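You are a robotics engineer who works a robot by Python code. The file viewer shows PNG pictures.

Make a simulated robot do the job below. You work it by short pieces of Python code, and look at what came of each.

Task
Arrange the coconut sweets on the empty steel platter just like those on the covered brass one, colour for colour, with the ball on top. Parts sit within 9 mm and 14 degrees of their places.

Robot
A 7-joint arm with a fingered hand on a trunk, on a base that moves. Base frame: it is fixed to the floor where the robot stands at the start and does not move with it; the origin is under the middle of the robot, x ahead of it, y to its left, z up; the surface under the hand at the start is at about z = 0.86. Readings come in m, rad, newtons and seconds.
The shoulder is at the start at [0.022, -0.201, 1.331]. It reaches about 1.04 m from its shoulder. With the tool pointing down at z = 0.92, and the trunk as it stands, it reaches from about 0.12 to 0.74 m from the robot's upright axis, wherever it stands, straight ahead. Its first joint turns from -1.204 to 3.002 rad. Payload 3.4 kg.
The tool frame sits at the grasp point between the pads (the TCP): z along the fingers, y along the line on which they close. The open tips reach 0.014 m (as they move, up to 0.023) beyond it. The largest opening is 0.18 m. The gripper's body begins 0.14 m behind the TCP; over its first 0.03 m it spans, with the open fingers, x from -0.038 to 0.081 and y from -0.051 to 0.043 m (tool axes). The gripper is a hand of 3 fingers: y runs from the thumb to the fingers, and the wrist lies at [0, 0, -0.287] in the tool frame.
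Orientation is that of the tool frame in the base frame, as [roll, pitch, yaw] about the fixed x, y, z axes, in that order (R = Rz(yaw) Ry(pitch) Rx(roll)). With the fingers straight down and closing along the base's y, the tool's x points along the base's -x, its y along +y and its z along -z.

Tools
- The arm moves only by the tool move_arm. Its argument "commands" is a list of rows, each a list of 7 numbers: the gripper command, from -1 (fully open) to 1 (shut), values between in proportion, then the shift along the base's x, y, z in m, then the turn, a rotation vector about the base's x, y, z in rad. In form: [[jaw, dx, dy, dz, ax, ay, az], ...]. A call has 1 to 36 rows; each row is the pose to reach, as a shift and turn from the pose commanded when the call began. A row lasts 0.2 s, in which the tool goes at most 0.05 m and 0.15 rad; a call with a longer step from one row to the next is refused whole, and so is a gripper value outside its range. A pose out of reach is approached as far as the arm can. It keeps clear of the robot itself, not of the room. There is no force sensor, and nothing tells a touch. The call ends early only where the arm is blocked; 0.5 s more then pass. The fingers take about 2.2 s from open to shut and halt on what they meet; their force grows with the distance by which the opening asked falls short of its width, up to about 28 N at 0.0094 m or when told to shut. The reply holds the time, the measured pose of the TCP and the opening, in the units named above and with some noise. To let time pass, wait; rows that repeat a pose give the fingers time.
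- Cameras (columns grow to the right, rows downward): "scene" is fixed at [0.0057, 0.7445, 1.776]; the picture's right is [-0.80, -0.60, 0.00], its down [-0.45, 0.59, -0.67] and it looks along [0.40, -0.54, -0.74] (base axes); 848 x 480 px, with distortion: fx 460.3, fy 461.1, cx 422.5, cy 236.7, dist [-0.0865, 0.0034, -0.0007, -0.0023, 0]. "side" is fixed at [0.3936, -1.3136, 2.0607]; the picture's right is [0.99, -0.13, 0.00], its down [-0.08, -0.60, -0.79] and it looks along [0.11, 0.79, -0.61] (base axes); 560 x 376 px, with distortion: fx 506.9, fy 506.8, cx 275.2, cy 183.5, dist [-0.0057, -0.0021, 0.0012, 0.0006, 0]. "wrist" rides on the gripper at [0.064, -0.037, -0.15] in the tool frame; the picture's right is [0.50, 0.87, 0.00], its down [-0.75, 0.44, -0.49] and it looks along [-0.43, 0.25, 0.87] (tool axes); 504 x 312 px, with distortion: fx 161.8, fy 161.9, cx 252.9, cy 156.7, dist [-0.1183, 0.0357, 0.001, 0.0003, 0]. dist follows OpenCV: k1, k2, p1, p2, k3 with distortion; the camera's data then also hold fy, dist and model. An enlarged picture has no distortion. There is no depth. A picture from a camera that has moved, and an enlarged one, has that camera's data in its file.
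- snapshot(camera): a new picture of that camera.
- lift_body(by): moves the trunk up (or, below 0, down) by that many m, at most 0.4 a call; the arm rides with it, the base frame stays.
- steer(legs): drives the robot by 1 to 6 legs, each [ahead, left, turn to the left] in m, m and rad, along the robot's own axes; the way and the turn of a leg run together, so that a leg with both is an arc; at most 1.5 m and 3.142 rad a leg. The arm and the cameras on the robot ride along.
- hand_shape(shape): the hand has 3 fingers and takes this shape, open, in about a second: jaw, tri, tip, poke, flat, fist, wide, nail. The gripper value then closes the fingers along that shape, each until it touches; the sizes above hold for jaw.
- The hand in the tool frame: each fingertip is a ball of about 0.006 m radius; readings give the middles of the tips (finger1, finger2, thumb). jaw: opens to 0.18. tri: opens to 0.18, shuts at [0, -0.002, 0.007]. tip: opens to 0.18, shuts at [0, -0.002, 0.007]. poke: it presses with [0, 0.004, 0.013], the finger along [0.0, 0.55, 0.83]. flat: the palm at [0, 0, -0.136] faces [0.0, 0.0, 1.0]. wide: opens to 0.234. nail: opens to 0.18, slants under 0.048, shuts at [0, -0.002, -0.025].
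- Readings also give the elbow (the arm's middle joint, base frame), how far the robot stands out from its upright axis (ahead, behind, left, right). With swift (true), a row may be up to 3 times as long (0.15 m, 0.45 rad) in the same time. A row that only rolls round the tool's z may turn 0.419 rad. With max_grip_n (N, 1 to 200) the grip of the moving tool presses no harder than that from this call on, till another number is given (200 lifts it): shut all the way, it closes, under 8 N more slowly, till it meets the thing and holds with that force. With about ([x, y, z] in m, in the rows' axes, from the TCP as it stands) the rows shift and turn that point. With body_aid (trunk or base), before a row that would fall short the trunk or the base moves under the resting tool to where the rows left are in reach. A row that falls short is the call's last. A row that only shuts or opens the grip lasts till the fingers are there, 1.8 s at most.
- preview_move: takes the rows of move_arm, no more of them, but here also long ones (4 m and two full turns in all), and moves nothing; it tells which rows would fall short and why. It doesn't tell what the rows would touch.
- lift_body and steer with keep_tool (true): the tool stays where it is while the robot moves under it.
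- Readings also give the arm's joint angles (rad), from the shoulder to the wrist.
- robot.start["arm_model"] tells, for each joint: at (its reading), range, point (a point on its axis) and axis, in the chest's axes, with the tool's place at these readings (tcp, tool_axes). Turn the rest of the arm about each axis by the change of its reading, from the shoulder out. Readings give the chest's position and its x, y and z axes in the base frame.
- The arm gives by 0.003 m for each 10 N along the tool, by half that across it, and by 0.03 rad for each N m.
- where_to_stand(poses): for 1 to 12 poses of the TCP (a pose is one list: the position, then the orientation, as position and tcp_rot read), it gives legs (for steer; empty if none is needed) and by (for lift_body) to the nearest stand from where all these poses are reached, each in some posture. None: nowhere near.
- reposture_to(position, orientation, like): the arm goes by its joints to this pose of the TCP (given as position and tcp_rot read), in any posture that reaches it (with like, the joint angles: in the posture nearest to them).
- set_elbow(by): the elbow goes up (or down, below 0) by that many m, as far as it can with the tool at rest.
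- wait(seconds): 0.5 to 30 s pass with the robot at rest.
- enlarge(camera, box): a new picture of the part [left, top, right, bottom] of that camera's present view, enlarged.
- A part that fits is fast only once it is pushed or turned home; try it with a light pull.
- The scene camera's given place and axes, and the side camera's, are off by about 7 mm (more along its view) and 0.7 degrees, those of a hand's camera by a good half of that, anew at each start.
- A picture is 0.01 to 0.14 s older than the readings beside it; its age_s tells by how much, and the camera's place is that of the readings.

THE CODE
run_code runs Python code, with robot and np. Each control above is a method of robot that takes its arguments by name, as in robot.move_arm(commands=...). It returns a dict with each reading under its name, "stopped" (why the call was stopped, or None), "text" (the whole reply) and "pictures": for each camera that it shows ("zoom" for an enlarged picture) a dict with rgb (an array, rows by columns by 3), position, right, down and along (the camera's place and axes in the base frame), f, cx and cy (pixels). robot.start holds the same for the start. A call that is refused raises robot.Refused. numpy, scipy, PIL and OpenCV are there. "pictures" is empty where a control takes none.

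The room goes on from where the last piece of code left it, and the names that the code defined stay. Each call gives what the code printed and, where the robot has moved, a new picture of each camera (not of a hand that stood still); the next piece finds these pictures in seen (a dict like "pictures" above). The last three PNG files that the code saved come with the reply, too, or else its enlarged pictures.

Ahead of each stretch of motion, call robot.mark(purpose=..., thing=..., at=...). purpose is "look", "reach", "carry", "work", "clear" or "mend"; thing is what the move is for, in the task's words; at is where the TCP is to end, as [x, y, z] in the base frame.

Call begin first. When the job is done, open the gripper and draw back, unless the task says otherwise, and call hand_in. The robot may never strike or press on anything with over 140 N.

Request:
begin()

```text
The code runs in /workdir/runs/start0.
time_s: 0.0
position: [0.4209, -0.3591, 1.1771]
tcp_rot: [3.139, 0.0, 3.14]
gripper_width: 0.1798
shape: jaw
fingertips: [[0.0829, 0.0486, 0.0068], [-0.0831, 0.0479, 0.0071], [0.0, -0.0958, 0.0069]]
joint angles: [-0.276, 2.126, 0.265, 1.868, -1.077, 1.368, 1.972]
elbow: [0.1085, -0.522, 1.5235]
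trunk travel left (down, up): [-0.437, 0.105]
robot x, y, heading: [0.0008, -0.0012, -0.001]
stands out: [0.514, 0.262, 0.243, 0.615]
chest position: [0.0048, -0.0073, 1.3303]
chest axes: [[1.0, 0.0, -0.0083], [0.0, 1.0, 0.0055], [0.0083, -0.0055, 1.0]]
at 0 s; pictures: scene, wrist, side
```

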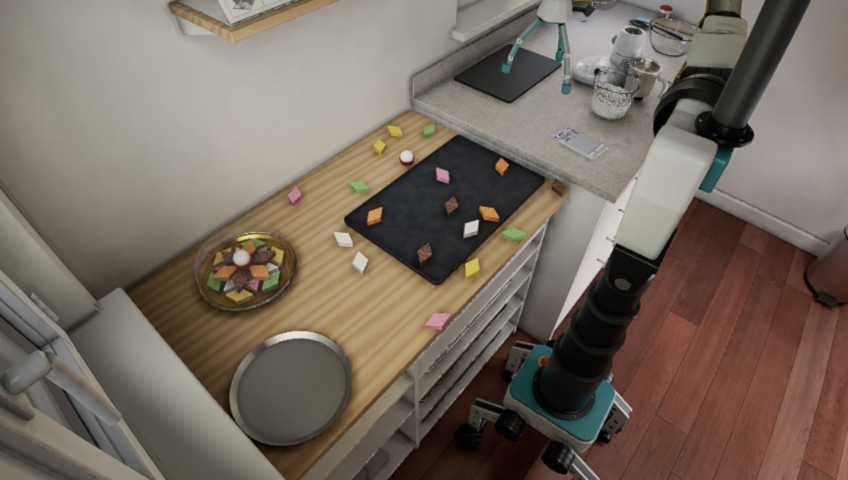

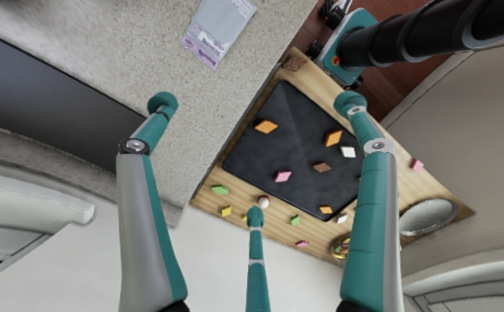

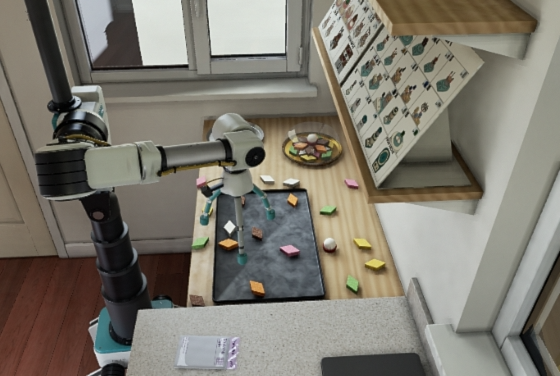

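```python
print(robot.start.keys())
for k,v in robot.start['pictures'].items():
    print(k,{a:b for a,b in v.items() if a!='rgb'})
print(robot.start['arm_model'])
z=robot.enlarge(camera='scene',box=[185,215,310,325]); print(z['text'])
print({a:b for a,b in z['pictures']['zoom'].items() if a!='rgb'}, z['pictures']['zoom']['rgb'].shape)
z2=robot.enlarge(camera='side',box=[275,120,350,175])
```

```text
dict_keys(['stopped', 'text', 'time_s', 'position', 'tcp_rot', 'gripper_width', 'shape', 'fingertips', 'joint angles', 'elbow', 'trunk travel left (down, up)', 'robot x, y, heading', 'stands out', 'chest position', 'chest axes', 'pictures', 'arm_model'])
scene {'position': array([0.0057, 0.7445, 1.776 ]), 'right': array([-0.8003, -0.5996,  0.    ]), 'down': array([-0.4455,  0.5946, -0.6693]), 'along': array([ 0.4013, -0.5356, -0.743 ]), 'f': 460.3, 'cx': 422.5, 'cy': 236.7, 'fy': 461.1, 'dist': array([-0.0865,  0.0034, -0.0007, -0.0023,  0.    ]), 'model': 'radial', 'age_s': 0.112}
wrist {'position': array([ 0.3572, -0.3962,  1.3278]), 'right': array([-4.990e-01,  8.666e-01, -7.000e-04]), 'down': array([0.7543, 0.4348, 0.492 ]), 'along': array([ 0.4267,  0.2451, -0.8706]), 'f': 161.8, 'cx': 252.9, 'cy': 156.7, 'fy': 161.9, 'dist': array([-0.1183,  0.0357,  0.001 ,  0.0003,  0.    ]), 'model': 'radial', 'age_s': 0.124}
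side {'position': array([ 0.3936, -1.3136,  2.0607]), 'right': array([ 0.9911, -0.1329,  0.    ]), 'down': array([-0.081 , -0.6042, -0.7927]), 'along': array([ 0.1054,  0.7857, -0.6096]), 'f': 506.9, 'cx': 275.2, 'cy': 183.5, 'fy': 506.8, 'dist': array([-0.0057, -0.0021,  0.0012,  0.0006,  0.    ]), 'model': 'radial', 'age_s': 0.13}
{'at': [-0.27594, 2.12668, 0.26546, 1.8675, -1.07687, 1.36921, 1.97222], 'range': [[-1.15192, 2.96706], [-0.40143, 2.56563], [-2.56563, 2.56563], [0.03491, 2.51327], [-2.86234, 2.86234], [-2.00713, 2.00713], [-3.00197, 3.00197]], 'point': [[0.0175, -0.1188, 0.0012], [0.0175, -0.1937, 0.0016], [0.034, -0.2914, 0.0608], [0.1042, -0.5151, 0.1974], [0.2207, -0.4966, 0.1905], [0.4133, -0.3438, 0.1424], [0.4138, -0.3444, 0.0875]], 'axis': [[0.0, -1.0, 0.0055], [-0.9627, 0.0015, 0.2707], [0.1428, -0.8467, 0.5126], [-0.0306, 0.5139, 0.8573], [0.9043, 0.3796, -0.1952], [-0.3894, 0.921, -0.013], [0.0097, -0.01, -0.9999]], 'slides': [False, False, False, False, False, False, False], 'tcp': [0.4161, -0.3467, -0.1447], 'tool_axes': [[-1.0, 0.0013, -0.0097], [0.0014, 0.9999, -0.01], [0.0097, -0.01, -0.9999]]}
4.28 times; it has an f, cx and cy of its own
{'position': array([0.0057, 0.7445, 1.776 ]), 'right': array([-0.8003, -0.5996,  0.    ]), 'down': array([-0.4455,  0.5946, -0.6693]), 'along': array([ 0.4013, -0.5356, -0.743 ]), 'f': 1971.0, 'cx': 1186.4, 'cy': 94.3, 'age_s': 0.112} (482, 848, 3)
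at 0 s; pictures: 002_zoom.png, 003_zoom.png
```

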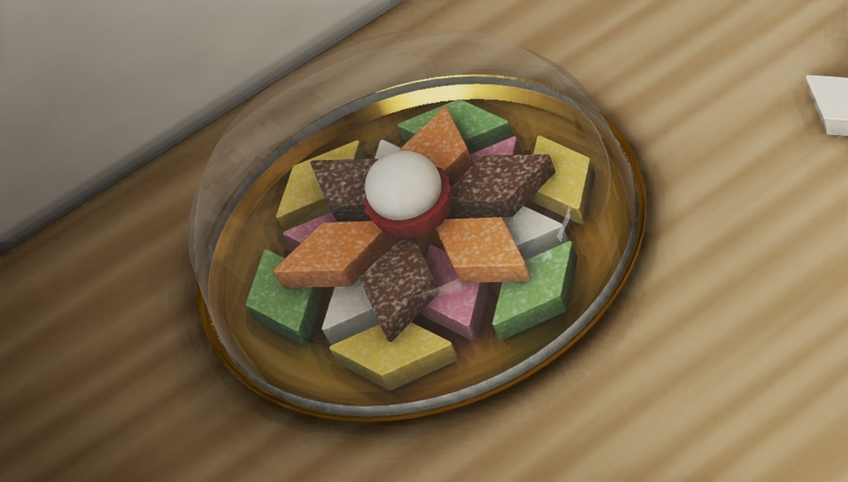

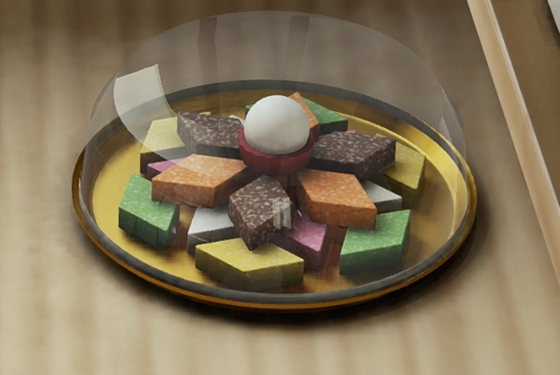

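```python
from PIL import Image
import cv2
Z={}
Z['brass_scene']=z['pictures']['zoom'];Z['brass_side']=z2['pictures']['zoom']
def enl(name,cam,box):
    r=robot.enlarge(camera=cam,box=box); Z[name]=r['pictures']['zoom']; print(name,r['text']); return Z[name]
enl('all','scene',[270,100,600,350])
enl('steel','scene',[200,315,380,455])
enl('all_side','side',[175,160,415,320]);
```

```text
all 1.89 times; it has an f, cx and cy of its own
steel 3.24 times; it has an f, cx and cy of its own
all_side 2.33 times; it has an f, cx and cy of its own
at 0 s; pictures: 004_zoom.png, 005_zoom.png, 006_zoom.png
```

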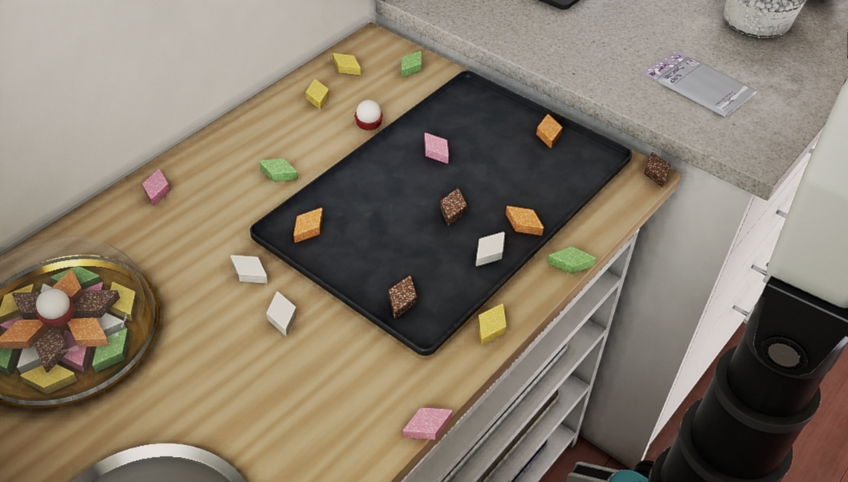

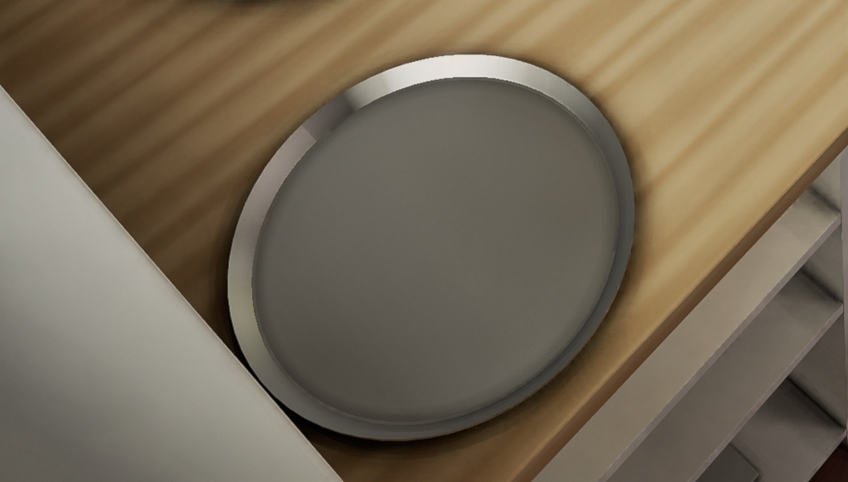

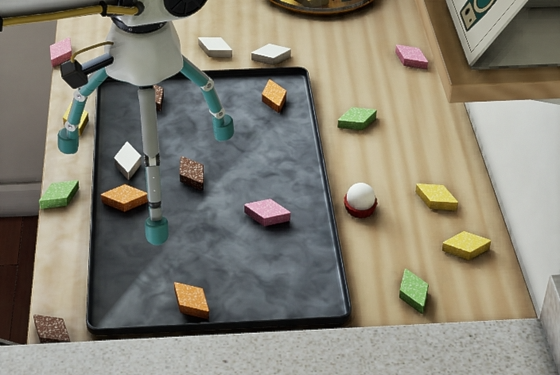

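```python
import pickle
def Rcam(c): return np.array([c['right'],c['down'],c['along']],float)
def proj(c,P):
    P=np.atleast_2d(P).astype(float); q=(P-c['position'])@Rcam(c).T
    x=q[:,0]/q[:,2];y=q[:,1]/q[:,2]
    if 'dist' in c and c['dist'] is not None:
        k1,k2,p1,p2,k3=c['dist'];r2=x*x+y*y;ra=1+k1*r2+k2*r2**2+k3*r2**3
        x,y=x*ra+2*p1*x*y+p2*(r2+2*x*x),y*ra+p1*(r2+2*y*y)+2*p2*x*y
    return np.c_[c['f']*x+c['cx'],c.get('fy',c['f'])*y+c['cy']]
def ray(c,uv):
    uv=np.atleast_2d(uv).astype(float)
    if 'dist' in c and c['dist'] is not None:
        K=np.array([[c['f'],0,c['cx']],[0,c.get('fy',c['f']),c['cy']],[0,0,1]])
        n=cv2.undistortPointsIter(uv.reshape(-1,1,2),K,np.array(c['dist']),None,None,(3,100,1e-10)).reshape(-1,2)
    else: n=np.c_[(uv[:,0]-c['cx'])/c['f'],(uv[:,1]-c['cy'])/c.get('fy',c['f'])]
    d=np.c_[n,np.ones(len(n))]@Rcam(c); return d/np.linalg.norm(d,axis=1)[:,None]
def onz(c,uv,z):
    d=ray(c,uv);t=(z-c['position'][2])/d[:,2];return c['position']+d*t[:,None]
def tri(obs):
    A=np.zeros((3,3));b=np.zeros(3)
    for c,uv in obs:
        d=ray(c,uv)[0];M=np.eye(3)-np.outer(d,d);A+=M;b+=M@c['position']
    p=np.linalg.solve(A,b)
    return p,[np.linalg.norm(np.cross(p-c['position'],ray(c,uv)[0])) for c,uv in obs]
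np.set_printoptions(precision=4,suppress=True,linewidth=160)
print('ball',tri([(Z['all'],[368.5,111]),(Z['all_side'],[361,196])]))
print('ball model',tri([(Z['brass_scene'],[402.5,185]),(Z['brass_side'],[276,126])]))
for n,a,b in [('pinkT',[436,146],[268,209]),('orT',[549,128],[191,298]),('wh',[249,266],[271,51]),('pinkW',[156,184],[411,53]),('gr',[572,257],[59,191])]:
    print(n,tri([(Z['all'],a),(Z['all_side'],b)]))
enl('bs6','scene',[186,226,306,316]);
enl('hand_scene','scene',[470,10,611,110]);
enl('hand_side','side',[190,190,290,275]);
```

```text
ball (array([ 0.7318, -0.1414,  0.8816]), [np.float64(0.0010454455150271035), np.float64(0.0010454455150273314)])
ball model (array([0.7835, 0.4451, 0.9171]), [np.float64(0.0013723863506130956), np.float64(0.0013723863506132227)])
pinkT (array([ 0.5976, -0.1428,  0.8745]), [np.float64(0.0019027596856569285), np.float64(0.001902759685656752)])
orT (array([ 0.4746, -0.2891,  0.8746]), [np.float64(0.0003513847605562448), np.float64(0.0003513847605563159)])
wh (array([0.6601, 0.2216, 0.8722]), [np.float64(0.0019126904418392619), np.float64(0.0019126904418391444)])
pinkW (array([0.8886, 0.1844, 0.8732]), [np.float64(0.00150888422162281), np.float64(0.0015088842216230338)])
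gr (array([ 0.3068, -0.0638,  0.8719]), [np.float64(0.0013649646803943196), np.float64(0.001364964680394287)])
bs6 5.23 times; it has an f, cx and cy of its own
hand_scene 4.46 times; it has an f, cx and cy of its own
hand_side 4.41 times; it has an f, cx and cy of its own
at 0 s; pictures: 007_zoom.png, 008_zoom.png, 009_zoom.png
```

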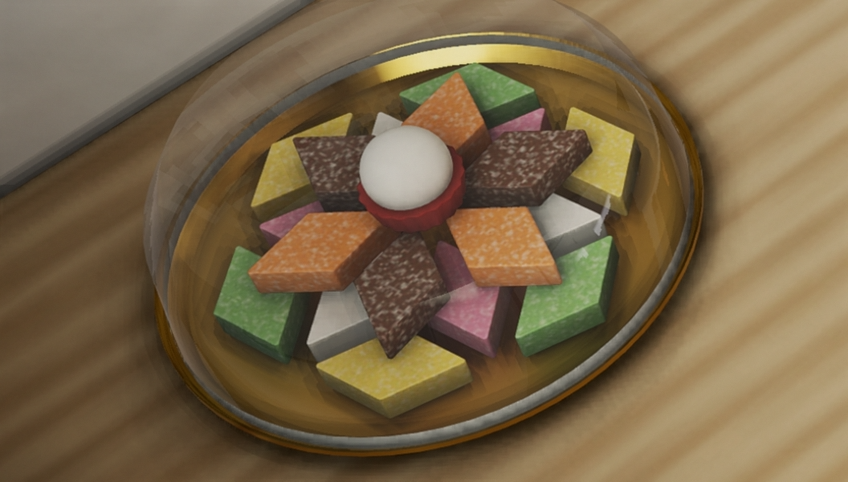

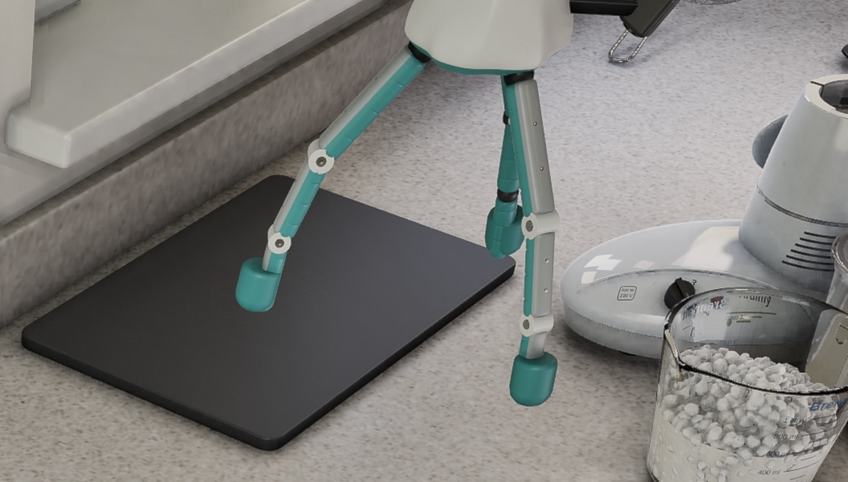

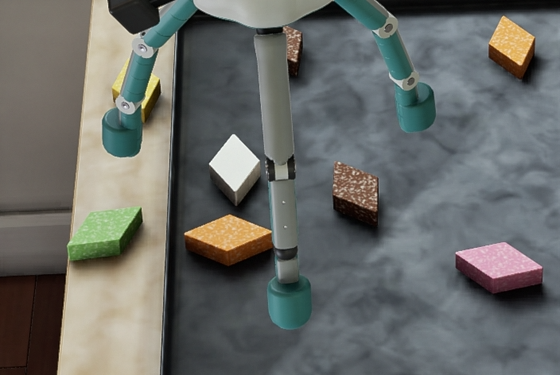

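```python
from scipy.spatial.transform import Rotation as Ro
from PIL import ImageDraw
def tips_world(r):
    R=Ro.from_euler('xyz',r['tcp_rot']).as_matrix()
    return np.array(r['position'])+np.array(r['fingertips'])@R.T
def draw(c,P,name,scale=1,polys=[],col='red'):
    im=Image.fromarray(c['rgb']).resize((c['rgb'].shape[1]*scale,c['rgb'].shape[0]*scale),Image.BICUBIC);d=ImageDraw.Draw(im)
    if P is not None and len(P):
        for u,v in (proj(c,P)+.5)*scale-.5:
            d.line([u-4,v,u+4,v],fill=col);d.line([u,v-4,u,v+4],fill=col)
    for pl in polys:
        q=(proj(c,pl)+.5)*scale-.5; d.line([tuple(x) for x in q]+[tuple(q[0])],fill='cyan')
    if name: im.save(name)
    return im
T=tips_world(robot.start);print(T)
draw(Z['hand_scene'],T,'a.png');draw(Z['hand_side'],T,'b.png',2);draw(robot.start['pictures']['wrist'],T,'c.png',3)
print(proj(Z['hand_scene'],T),proj(Z['hand_side'],T))
```

```text
[[ 0.3381 -0.3104  1.1704]
 [ 0.5041 -0.3113  1.1701]
 [ 0.4207 -0.4549  1.17  ]]
[[533.6362 388.7175]
 [273.7511 299.7809]
 [509.3143 247.2462]] [[117.2901 147.0307]
 [395.8612 123.7629]
 [275.4854 310.6083]]
at 0 s; pictures: a.png, b.png, c.png
```

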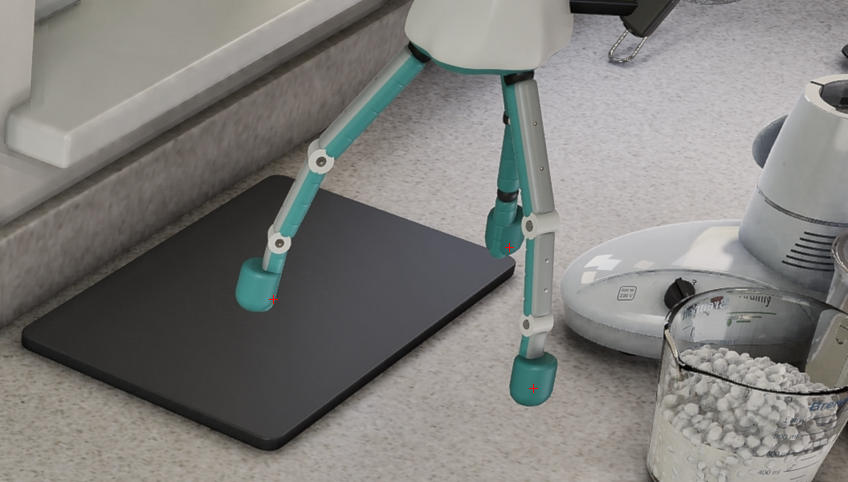

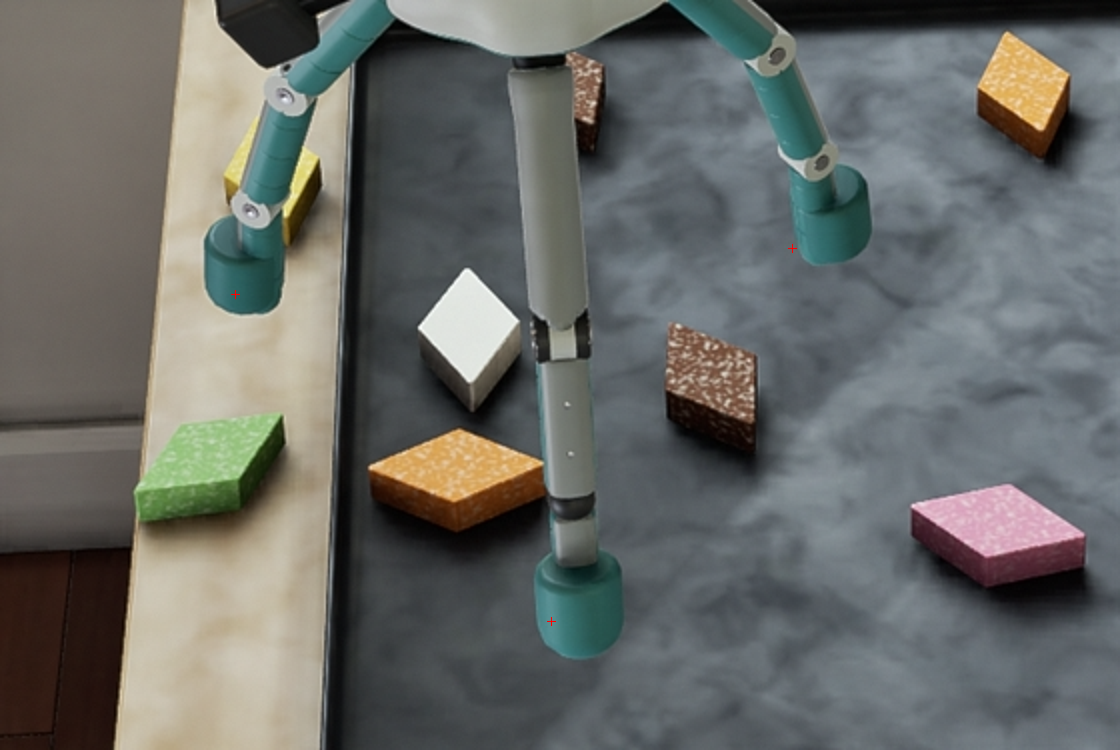

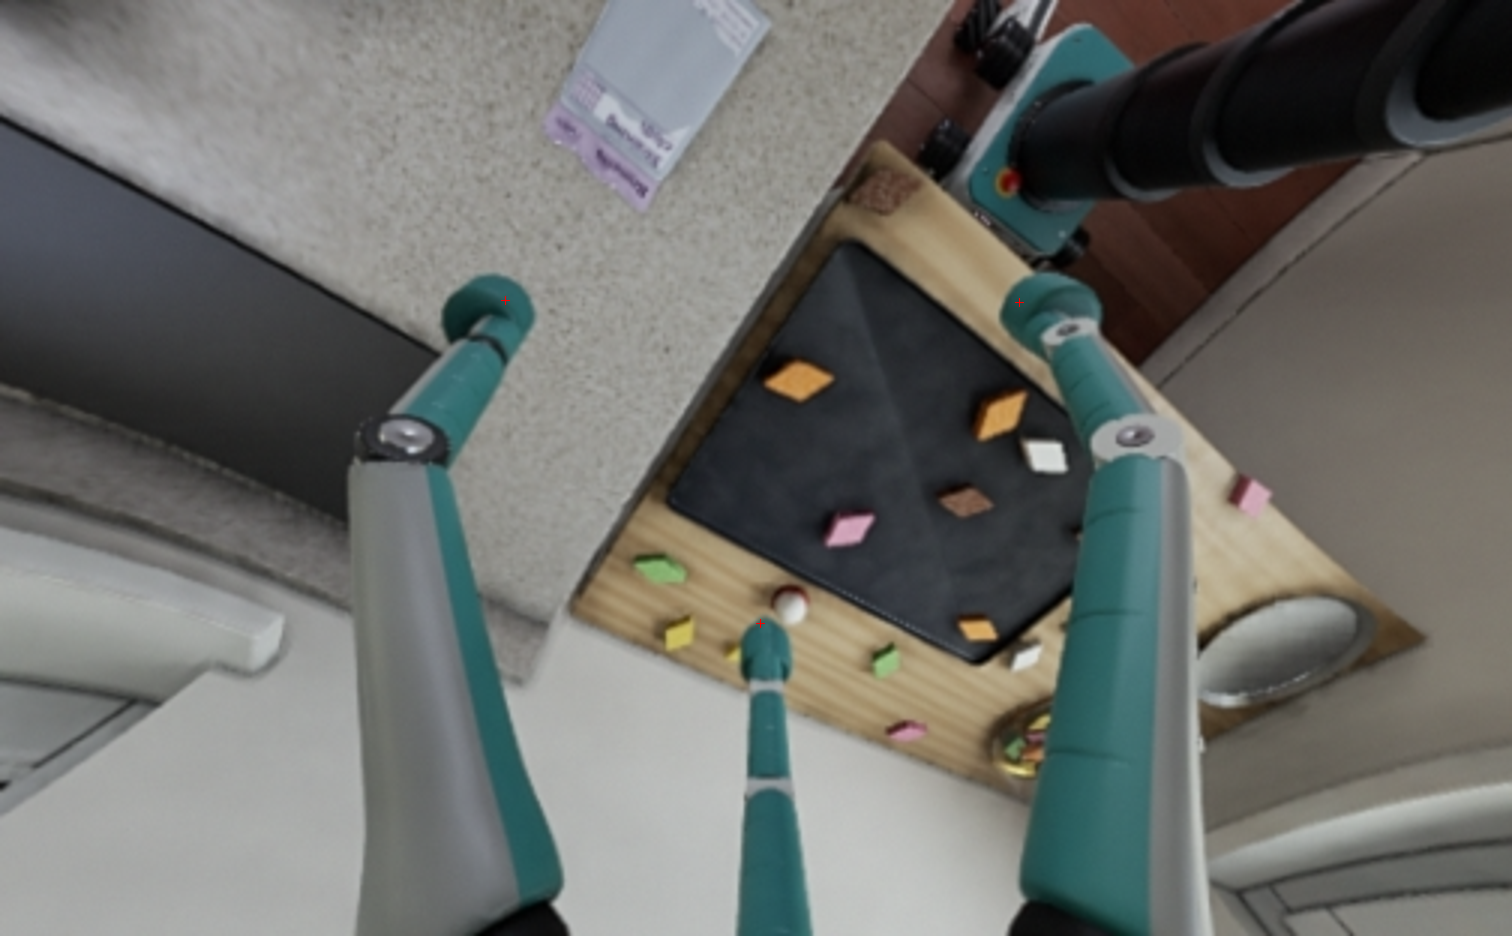

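```python
S0=robot.start['pictures']
init={'Y1':[346,62],'Y2':[317,91],'G1':[412,62],'G2':[279,168],'P1':[156,184],'P2':[436,146],'O1':[549,128],'B1':[657,167],'B2':[453,203],'O2':[524,218],'W1':[490,247],'G3':[572,257],'O3':[308,223],'W2':[249,266],'W3':[281,310],'B3':[402,294],'Y3':[492,321],'P3':[428,420]}
P0={k:onz(Z['all'],v,0.873)[0] for k,v in init.items()}
P0['ball']=np.array([0.7318,-0.1414,0.8816])
for k,v in P0.items():print(k,v)
def zoom_at(cam,P,c=None,mag=6.0):
    c=c or S0[cam]; H,W=c['rgb'].shape[:2]
    u,v=proj(c,P)[0]; w=W/mag/2;h=H/mag/2
    box=[int(round(max(0,u-w))),int(round(max(0,v-h))),int(round(min(W,u+w))),int(round(min(H,v+h)))]
    return robot.enlarge(camera=cam,box=box)['pictures']['zoom']
ZS={};ZD={}
for k,v in P0.items():
    ZS[k]=zoom_at('scene',v,mag=7); ZD[k]=zoom_at('side',v,mag=6.2)
def crop(c,P,r=110,s=1):
    u,v=proj(c,P)[0]; return Image.fromarray(c['rgb']).crop((int(u-r),int(v-r),int(u+r),int(v+r)))
def sheet(ims,n,name):
    w,h=ims[0].size; m=Image.new('RGB',(w*n,h*((len(ims)+n-1)//n)))
    for i,im in enumerate(ims): m.paste(im,(w*(i%n),h*(i//n)))
    m.save(name)
sheet([crop(ZS[k],P0[k]) for k in P0],5,'a.png');sheet([crop(ZD[k],P0[k]) for k in P0],5,'b.png')
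print(ZS['Y1']['f'],ZD['Y1']['f'])
```

```text
Y1 [ 0.8549 -0.2347  0.873 ]
Y2 [ 0.8413 -0.1398  0.873 ]
G1 [ 0.7615 -0.3046  0.873 ]
G2 [0.7612 0.0449 0.873 ]
P1 [0.8868 0.1845 0.873 ]
P2 [ 0.5964 -0.144   0.873 ]
O1 [ 0.4751 -0.2909  0.873 ]
B1 [ 0.2927 -0.309   0.873 ]
B2 [ 0.5009 -0.0526  0.873 ]
O2 [ 0.3997 -0.089   0.873 ]
W1 [ 0.4079 -0.01    0.873 ]
G3 [ 0.3051 -0.0629  0.873 ]
O3 [0.6466 0.1089 0.873 ]
W2 [0.6573 0.2222 0.873 ]
W3 [0.5686 0.2542 0.873 ]
B3 [0.456  0.1351 0.873 ]
Y3 [0.3332 0.1012 0.873 ]
P3 [0.3128 0.275  0.873 ]
ball [ 0.7318 -0.1414  0.8816]
3162.7 3120.5
at 0 s; pictures: a.png, b.png
```

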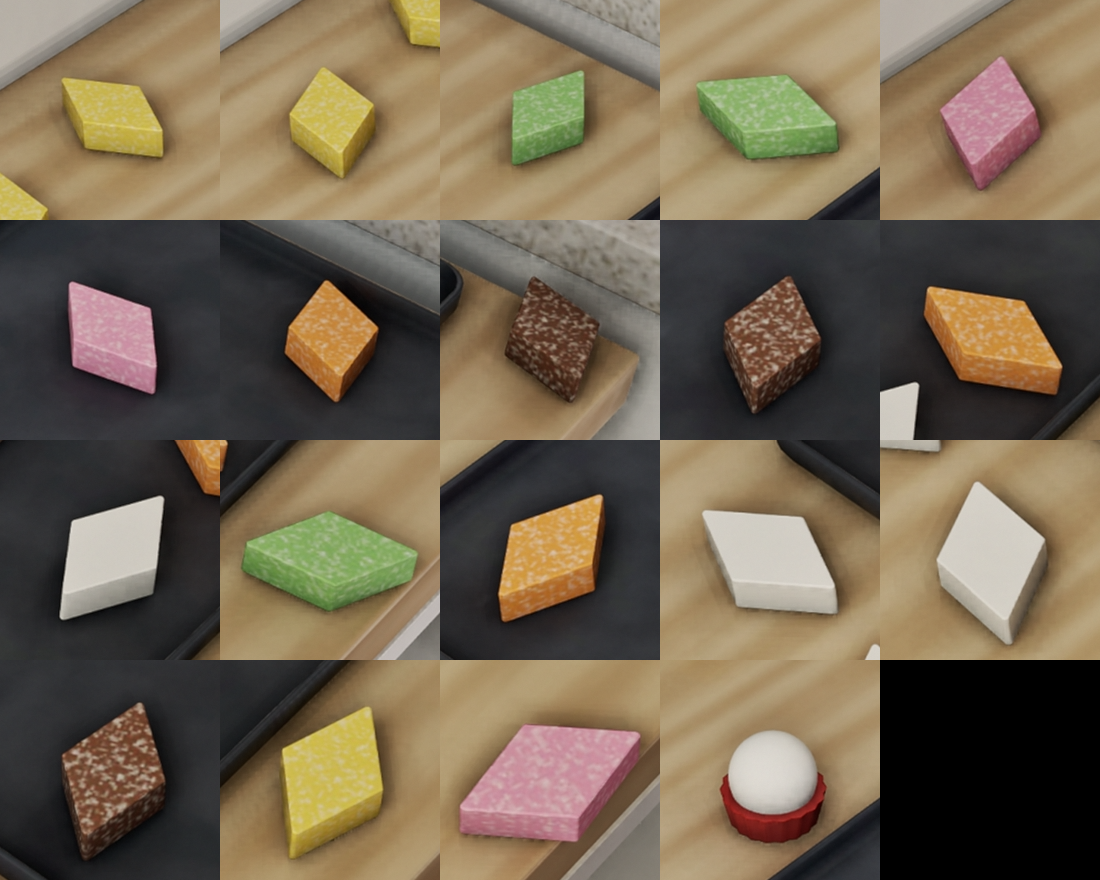

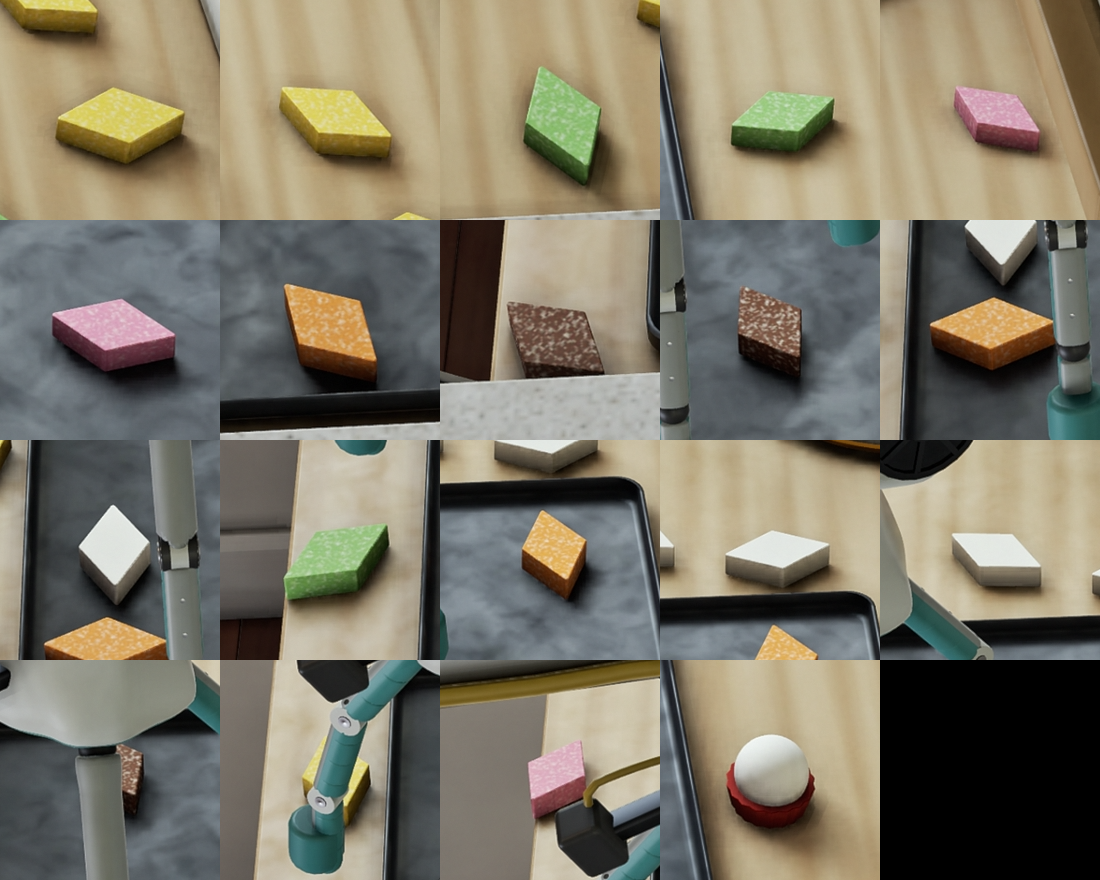

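```python
from scipy.optimize import least_squares
from scipy.ndimage import gaussian_filter,map_coordinates
from scipy.spatial import ConvexHull
DIM=[0.031,0.018,0.015]
def corners(p,dim=None):
    # p: x,y,ztop,yaw
    a,b,h=dim if dim is not None else DIM
    c,s=np.cos(p[3]),np.sin(p[3]);L=np.array([[a,0],[0,b],[-a,0],[0,-b]])@np.array([[c,s],[-s,c]])+p[:2]
    return np.r_[np.c_[L,np.full(4,p[2])],np.c_[L,np.full(4,p[2]-h)]]
def lab(c,sig=1.2):
    key='_lab%.1f'%sig
    if key not in c:
        L=cv2.cvtColor(c['rgb'],cv2.COLOR_RGB2LAB).astype(np.float32);L[...,1:]*=2.0
        c[key]=cv2.GaussianBlur(L,(0,0),sig)
    return c[key]
def samp(L,pts):
    sh=pts.shape[:-1];m=pts.reshape(1,-1,2).astype(np.float32)
    return cv2.remap(L,m[...,0],m[...,1],cv2.INTER_LINEAR,borderMode=cv2.BORDER_REPLICATE).reshape(*sh,3)
def sil_samples(c,p,n=8,dim=None):
    q=proj(c,corners(p,dim));hv=ConvexHull(q).vertices;out=[];cen=q.mean(0)
    for i,j in zip(hv,np.roll(hv,-1)):
        d=q[j]-q[i];l=np.linalg.norm(d)
        if abs(i-j)==4 or l<6: continue
        nn=np.array([d[1],-d[0]])/l
        if nn@(q[i]-cen)<0: nn=-nn
        for t in np.linspace(.18,.82,n): out.append((i,j,q[i]+t*d,nn))
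    return out
def score(c,p,w=2.5,sig=2.0):
    s=sil_samples(c,p);P=np.array([x[2] for x in s]);N=np.array([x[3] for x in s]);L=lab(c,sig)
    g=np.linalg.norm(samp(L,P+w*N)-samp(L,P-w*N),axis=1);return np.mean(np.sqrt(g))
def edges(c,p,R=5,sig=1.2,n=8):
    s=sil_samples(c,p,n);L=lab(c,sig);out=[];H,W=L.shape[:2]
    ts=np.arange(-R-1,R+1.01,.25)
    for i,j,P,N in s:
        if not(R+3<P[0]<W-R-3 and R+3<P[1]<H-R-3): continue
        Tn=np.array([-N[1],N[0]])
        pr=np.mean([samp(L,P+o*Tn+ts[:,None]*N) for o in(-3,-1.5,0,1.5,3)],0)
        g=np.linalg.norm(pr[8:]-pr[:-8],axis=1);k=g.argmax()
        if 0<k<len(g)-1 and g[k]>8: out.append((i,j,*(P+ts[k+4]*N)))
    return np.array(out).reshape(-1,4)
def eres(c,p,E,dim=None):
    q=proj(c,corners(p,dim));A=q[E[:,0].astype(int)];B=q[E[:,1].astype(int)];d=B-A;e=E[:,2:]-A
    return (d[:,0]*e[:,1]-d[:,1]*e[:,0])/np.linalg.norm(d,axis=1)
def search(c,p,rng=0.004,st=0.001,yaws=None):
    best=(-1,None)
    for yw in (yaws if yaws is not None else np.arange(0,np.pi,np.pi/24)):
        for dx in np.arange(-rng,rng+1e-9,st):
            for dy in np.arange(-rng,rng+1e-9,st):
                pp=np.array([p[0]+dx,p[1]+dy,p[2],yw]);s=score(c,pp)
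                if s>best[0]:best=(s,pp)
    return best[1]
def fit1(c,p,Rs=(8,5,3)):
    p=np.array(p,float)
    for R in Rs:
        E=edges(c,p,R)
        if len(E)<8: return p,E,99
        f=lambda x:eres(c,np.array([x[0],x[1],p[2],x[2]]),E)
        r=least_squares(f,p[[0,1,3]],loss='cauchy',f_scale=1.0,x_scale=[.001,.001,.03]);p[[0,1,3]]=r.x
    return p,E,np.median(abs(r.fun))
import time;t=time.time()
PS={};ES={}
for k in init:
    p=search(ZS[k],P0[k],rng=0.003,st=0.0015);PS[k],ES[k],e=fit1(ZS[k],p);print(k,PS[k],np.degrees(PS[k][3]).round(1),len(ES[k]),round(e,2))
print(time.time()-t)
def ov(c,p,r=110,E=None):
    C=corners(p);im=draw(c,None,None,polys=[C[:4]]);d=ImageDraw.Draw(im)
    if E is not None:
        for e in E:d.point((e[2],e[3]),fill='red')
    u,v=proj(c,p[:3])[0];return im.crop((int(u-r),int(v-r),int(u+r),int(v+r)))
sheet([ov(ZS[k],PS[k],E=ES[k]) for k in PS],5,'a.png')
```

```text
Y1 [ 0.8555 -0.2375  0.873   0.0216] 1.2 23 1.18
Y2 [ 0.8446 -0.1434  0.873   2.3904] 137.0 19 0.09
G1 [ 0.7638 -0.3063  0.873   1.5527] 89.0 21 0.94
G2 [0.7633 0.0418 0.873  0.2342] 13.4 19 0.19
P1 [0.891  0.1825 0.873  2.179 ] 124.8 26 0.7
P2 [ 0.5962 -0.1455  0.873   2.8595] 163.8 17 1.01
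O1 [ 0.4788 -0.2957  0.873   2.0787] 119.1 23 1.09
B1 [ 0.2928 -0.3082  0.873   2.4822] 142.2 22 0.64
B2 [ 0.5015 -0.0571  0.873   2.0085] 115.1 28 0.55
O2 [ 0.3963 -0.0913  0.873   3.0414] 174.3 20 0.04
W1 [ 0.4114 -0.0138  0.873   1.531 ] 87.7 16 0.03
G3 [ 0.3064 -0.066   0.873   0.5615] 32.2 17 0.05
O3 [0.6502 0.1085 0.873  1.742 ] 99.8 19 1.05
W2 [0.6603 0.2201 0.873  0.0681] 3.9 22 0.62
W3 [0.5723 0.2532 0.873  2.3717] 135.9 23 1.11
B3 [0.4579 0.1305 0.873  1.8559] 106.3 31 0.95
Y3 [0.3342 0.0973 0.873  1.6829] 96.4 27 0.67
P3 [0.3153 0.2748 0.873  1.1164] 64.0 25 0.47
12.22217869758606
at 0 s; pictures: a.png
```

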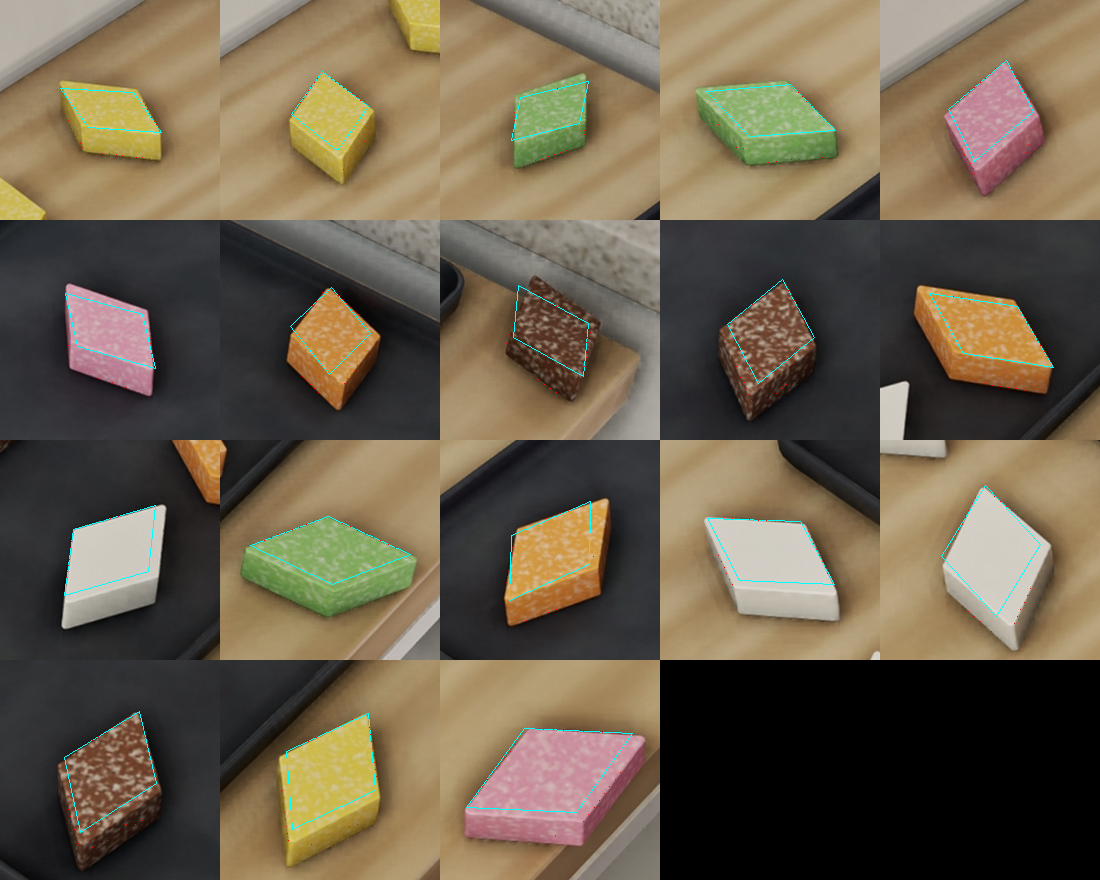

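```python
DIM=[0.0345,0.020,0.016]
for k in PS:
    p=search(ZS[k],PS[k],rng=0.003,st=0.001,yaws=PS[k][3]+np.radians([-12,-8,-4,0,4,8,12]));PS[k],ES[k],e=fit1(ZS[k],p,Rs=(8,6,5));print(k,PS[k],np.degrees(PS[k][3]).round(1),len(ES[k]),round(e,2))
names=list(PS)
def f(x):
    return np.concatenate([eres(ZS[k],np.array([x[3+3*i],x[4+3*i],PS[k][2],x[5+3*i]]),ES[k],x[:3]) for i,k in enumerate(names)])
r=least_squares(f,np.r_[DIM,np.concatenate([PS[k][[0,1,3]] for k in names])],loss='cauchy',x_scale='jac');print(r.x[:3],np.median(abs(r.fun)))
DIM=list(r.x[:3])
for k in PS: PS[k],ES[k],e=fit1(ZS[k],PS[k],Rs=(5,4))
sheet([ov(ZS[k],PS[k],E=ES[k]) for k in PS],5,'a.png')
ZW={}
for k in ['B1','O1','O2','W1','B2','P2','G1','Y1','G2','O3','W2','P1','P3']:
    ZW[k]=zoom_at('wrist',PS[k][:3],mag=6)
sheet([ov(ZW[k],PS[k]) for k in ZW],5,'b.png')
print({a:b for a,b in ZW['O1'].items() if a!='rgb'},ZW['O1']['rgb'].shape)
```

```text
Y1 [ 0.8587 -0.2399  0.873  -0.0843] -4.8 32 0.65
Y2 [ 0.8423 -0.1417  0.873   2.4138] 138.3 31 0.68
G1 [ 0.766  -0.3093  0.873   1.65  ] 94.5 32 0.49
G2 [0.766  0.0425 0.873  0.2295] 13.2 32 0.69
P1 [0.8891 0.1846 0.873  2.2095] 126.6 27 0.49
P2 [ 0.5987 -0.1484  0.873   2.7723] 158.8 32 0.44
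O1 [ 0.4757 -0.2947  0.873   2.193 ] 125.7 31 0.49
B1 [ 0.2927 -0.3133  0.873   2.3155] 132.7 26 0.84
B2 [ 0.5009 -0.0537  0.873   1.9629] 112.5 32 0.63
O2 [ 0.4002 -0.0923  0.873   3.0371] 174.0 32 0.5
W1 [ 0.4094 -0.0142  0.873   1.5188] 87.0 32 0.25
G3 [ 0.305  -0.0649  0.873   0.5451] 31.2 32 0.97
O3 [0.6493 0.1056 0.873  1.6264] 93.2 26 0.37
W2 [0.6598 0.2217 0.873  0.0418] 2.4 27 0.56
W3 [0.5688 0.2535 0.873  2.4814] 142.2 30 0.48
B3 [0.4566 0.1331 0.873  1.8892] 108.2 28 0.53
Y3 [0.3337 0.0998 0.873  1.697 ] 97.2 26 0.63
P3 [0.3132 0.2751 0.873  1.0927] 62.6 32 0.71
[0.0345 0.0199 0.0149] 0.22863828399306313
{'position': array([ 0.3572, -0.3962,  1.3278]), 'right': array([-0.499 ,  0.8666, -0.0007]), 'down': array([0.7543, 0.4348, 0.492 ]), 'along': array([ 0.4267,  0.2451, -0.8706]), 'f': 943.6, 'cx': 191.0, 'cy': 339.9, 'age_s': 0.124} (313, 504, 3)
at 0 s; pictures: a.png, b.png
```

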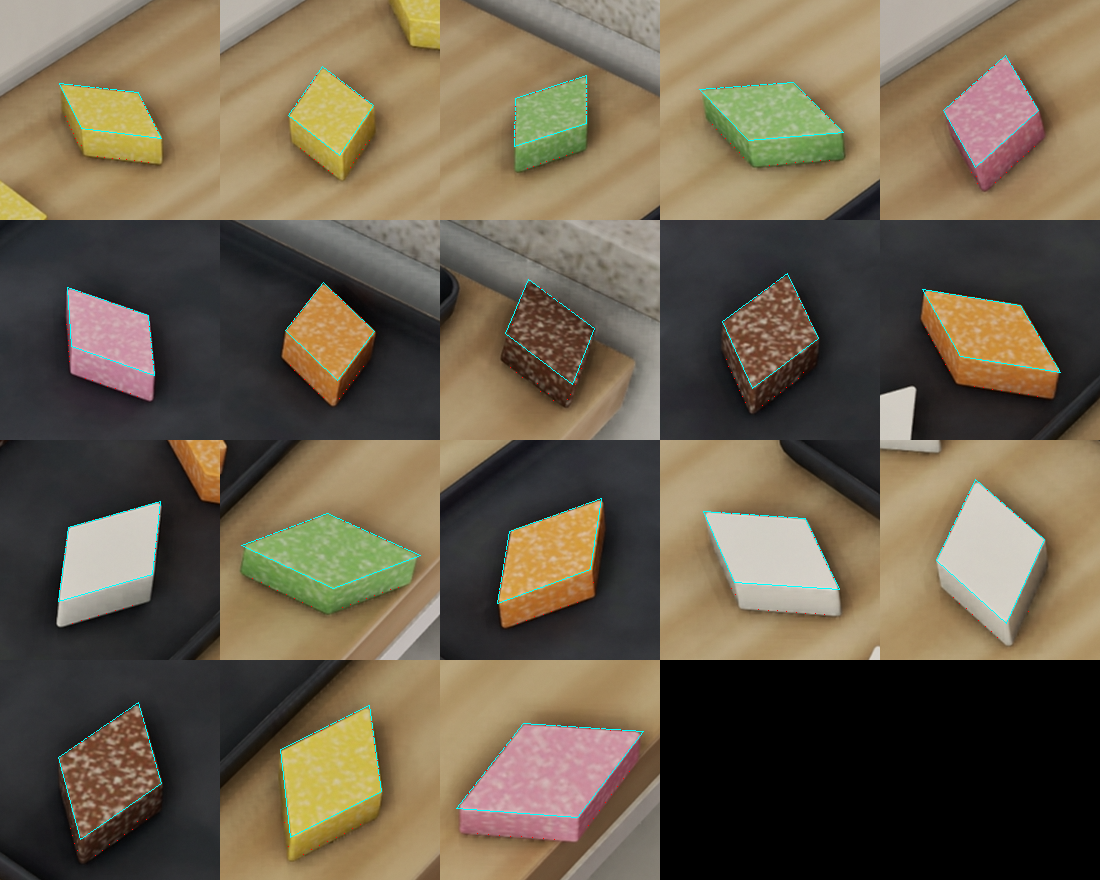

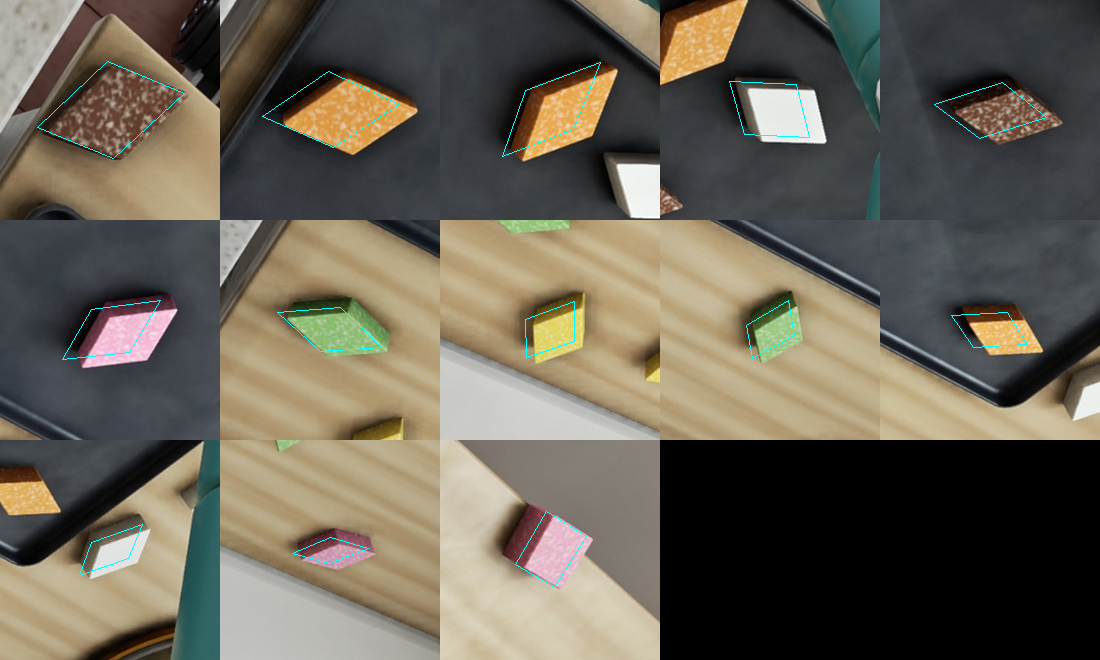

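```python
TRAY={'P2','O1','B2','O2','W1','O3','B3'}
OBS=[]  # dict(cam type, pic, key, E)
for k in PS: OBS.append(dict(t='scene',c=ZS[k],k=k,E=ES[k]))
PD={};PW={}
for k in PS:
    if k in('B1','B3','Y3','P3','O2'):continue
    p=search(ZD[k],PS[k],rng=0.012,st=0.001,yaws=[PS[k][3]]);p,E,e=fit1(ZD[k],p,Rs=(5,4));PD[k]=p;OBS.append(dict(t='side',c=ZD[k],k=k,E=E));print('side',k,(p-PS[k]),len(E),round(e,2))
for k in ZW:
    p=search(ZW[k],PS[k],rng=0.016,st=0.001,yaws=[PS[k][3]]);p,E,e=fit1(ZW[k],p,Rs=(4,3));PW[k]=p;OBS.append(dict(t='wrist',c=ZW[k],k=k,E=E));print('wr',k,(p-PS[k]),len(E),round(e,2))
sheet([ov(o['c'],PD[o['k']],E=o['E']) for o in OBS if o['t']=='side'],5,'a.png')
sheet([ov(o['c'],PW[o['k']],E=o['E']) for o in OBS if o['t']=='wrist'],5,'b.png')
```

```text
side Y1 [0.0018 0.0009 0.     0.0067] 30 0.05
side Y2 [0.0016 0.0008 0.     0.0105] 32 0.21
side G1 [ 0.0014  0.0003  0.     -0.0106] 32 0.24
side G2 [0.0022 0.001  0.     0.0007] 26 0.13
side P1 [ 0.0026  0.0011  0.     -0.0013] 25 0.06
side P2 [ 0.0002  0.0085  0.     -0.0002] 32 0.27
side O1 [ 0.0001  0.0085  0.     -0.0102] 32 0.28
side B2 [0.0005 0.0085 0.     0.008 ] 24 0.4
side W1 [0.0008 0.0088 0.     0.0075] 31 0.09
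side G3 [ 0.0027  0.0009  0.     -0.0112] 24 0.18
side O3 [ 0.0003  0.0084  0.     -0.0172] 32 0.25
side W2 [0.0027 0.0015 0.     0.0003] 26 0.08
side W3 [0.0023 0.0016 0.     0.0044] 31 0.19
wr B1 [-0.0021  0.0058  0.      0.0003] 21 0.4
wr O1 [-0.0017  0.0101  0.      0.0049] 29 0.27
wr O2 [-0.0022  0.0109  0.      0.0035] 32 0.49
wr W1 [-0.002   0.0118  0.      0.0184] 30 0.48
wr B2 [-0.0008  0.0111  0.     -0.0534] 24 0.63
wr P2 [-0.0006  0.012   0.      0.0053] 32 0.53
wr G1 [ 0.0011  0.0054  0.     -0.0061] 28 0.18
wr Y1 [0.003  0.0068 0.     0.0126] 31 0.05
wr G2 [0.0015 0.009  0.     0.0095] 24 0.03
wr O3 [-0.0003  0.0154  0.     -0.0007] 32 0.47
wr W2 [ 0.0005  0.0096  0.     -0.0041] 24 0.08
wr P1 [0.0028 0.0122 0.     0.0379] 27 0.26
wr P3 [-0.0011  0.0055  0.     -0.0008] 32 0.29
at 0 s; pictures: a.png, b.png
```

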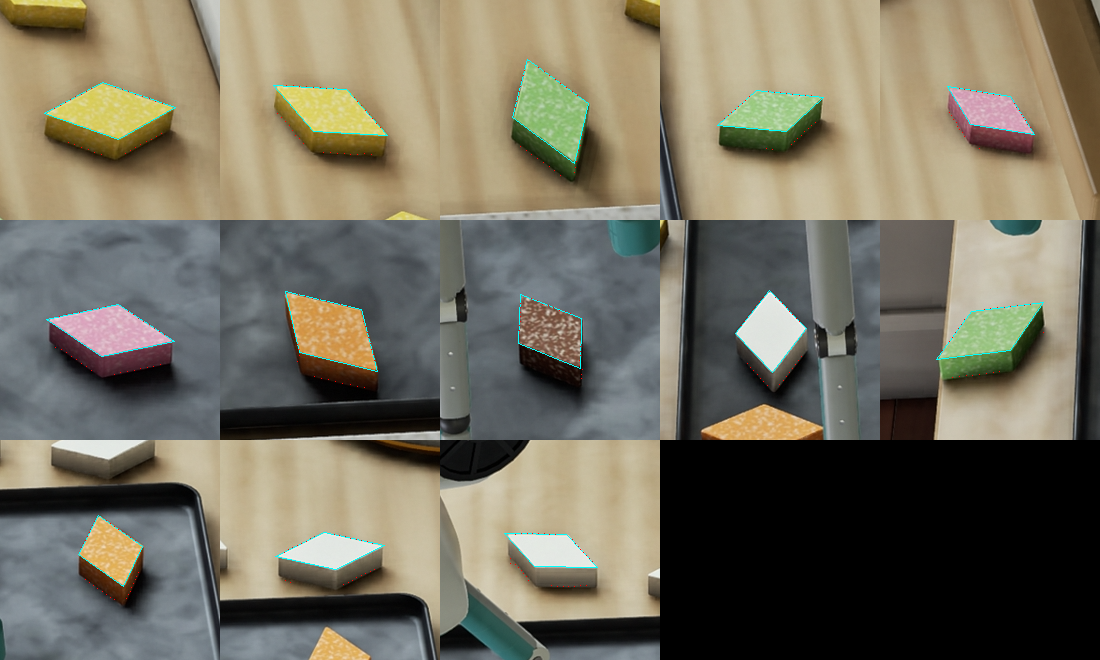

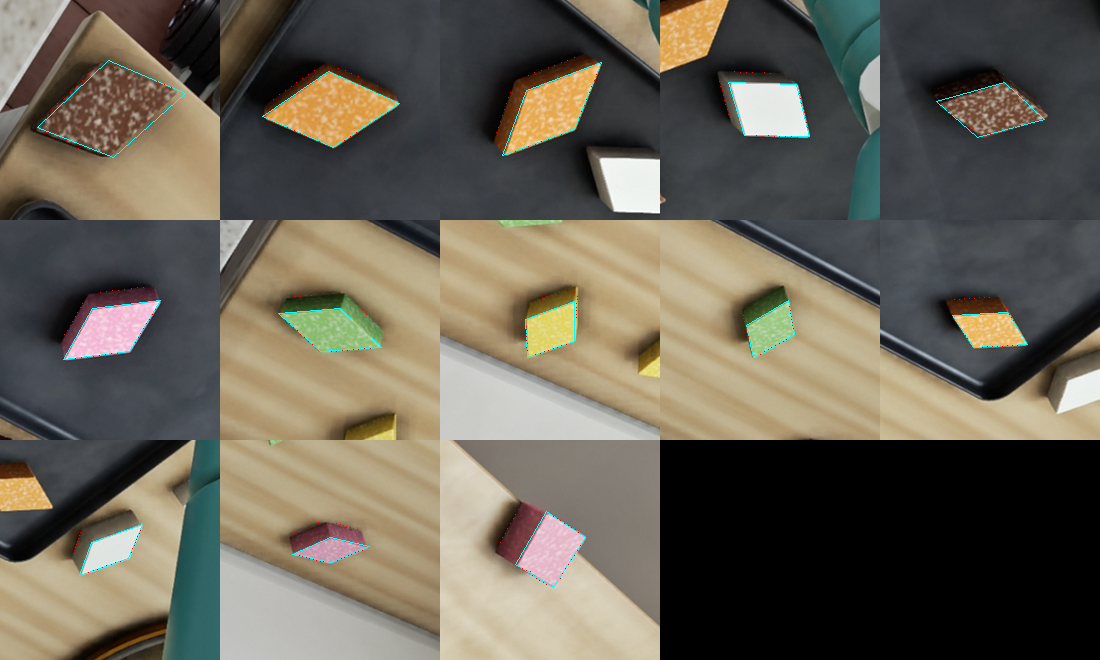

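```python
PADZ={}
ims=[]
for cam in('scene','side','wrist'):
    for i in range(3):
        c=zoom_at(cam,T[i],mag=6);PADZ[cam,i]=c
        u,v=proj(c,T[i])[0];r=70 if cam!='wrist' else 150
        im=draw(c,T[i],None).crop((int(u)-r,int(v)-r,int(u)+r,int(v)+r)).resize((420,420),Image.BICUBIC);ims.append(im)
sheet(ims,3,'a.png')
```

```text
at 0 s; pictures: a.png
```

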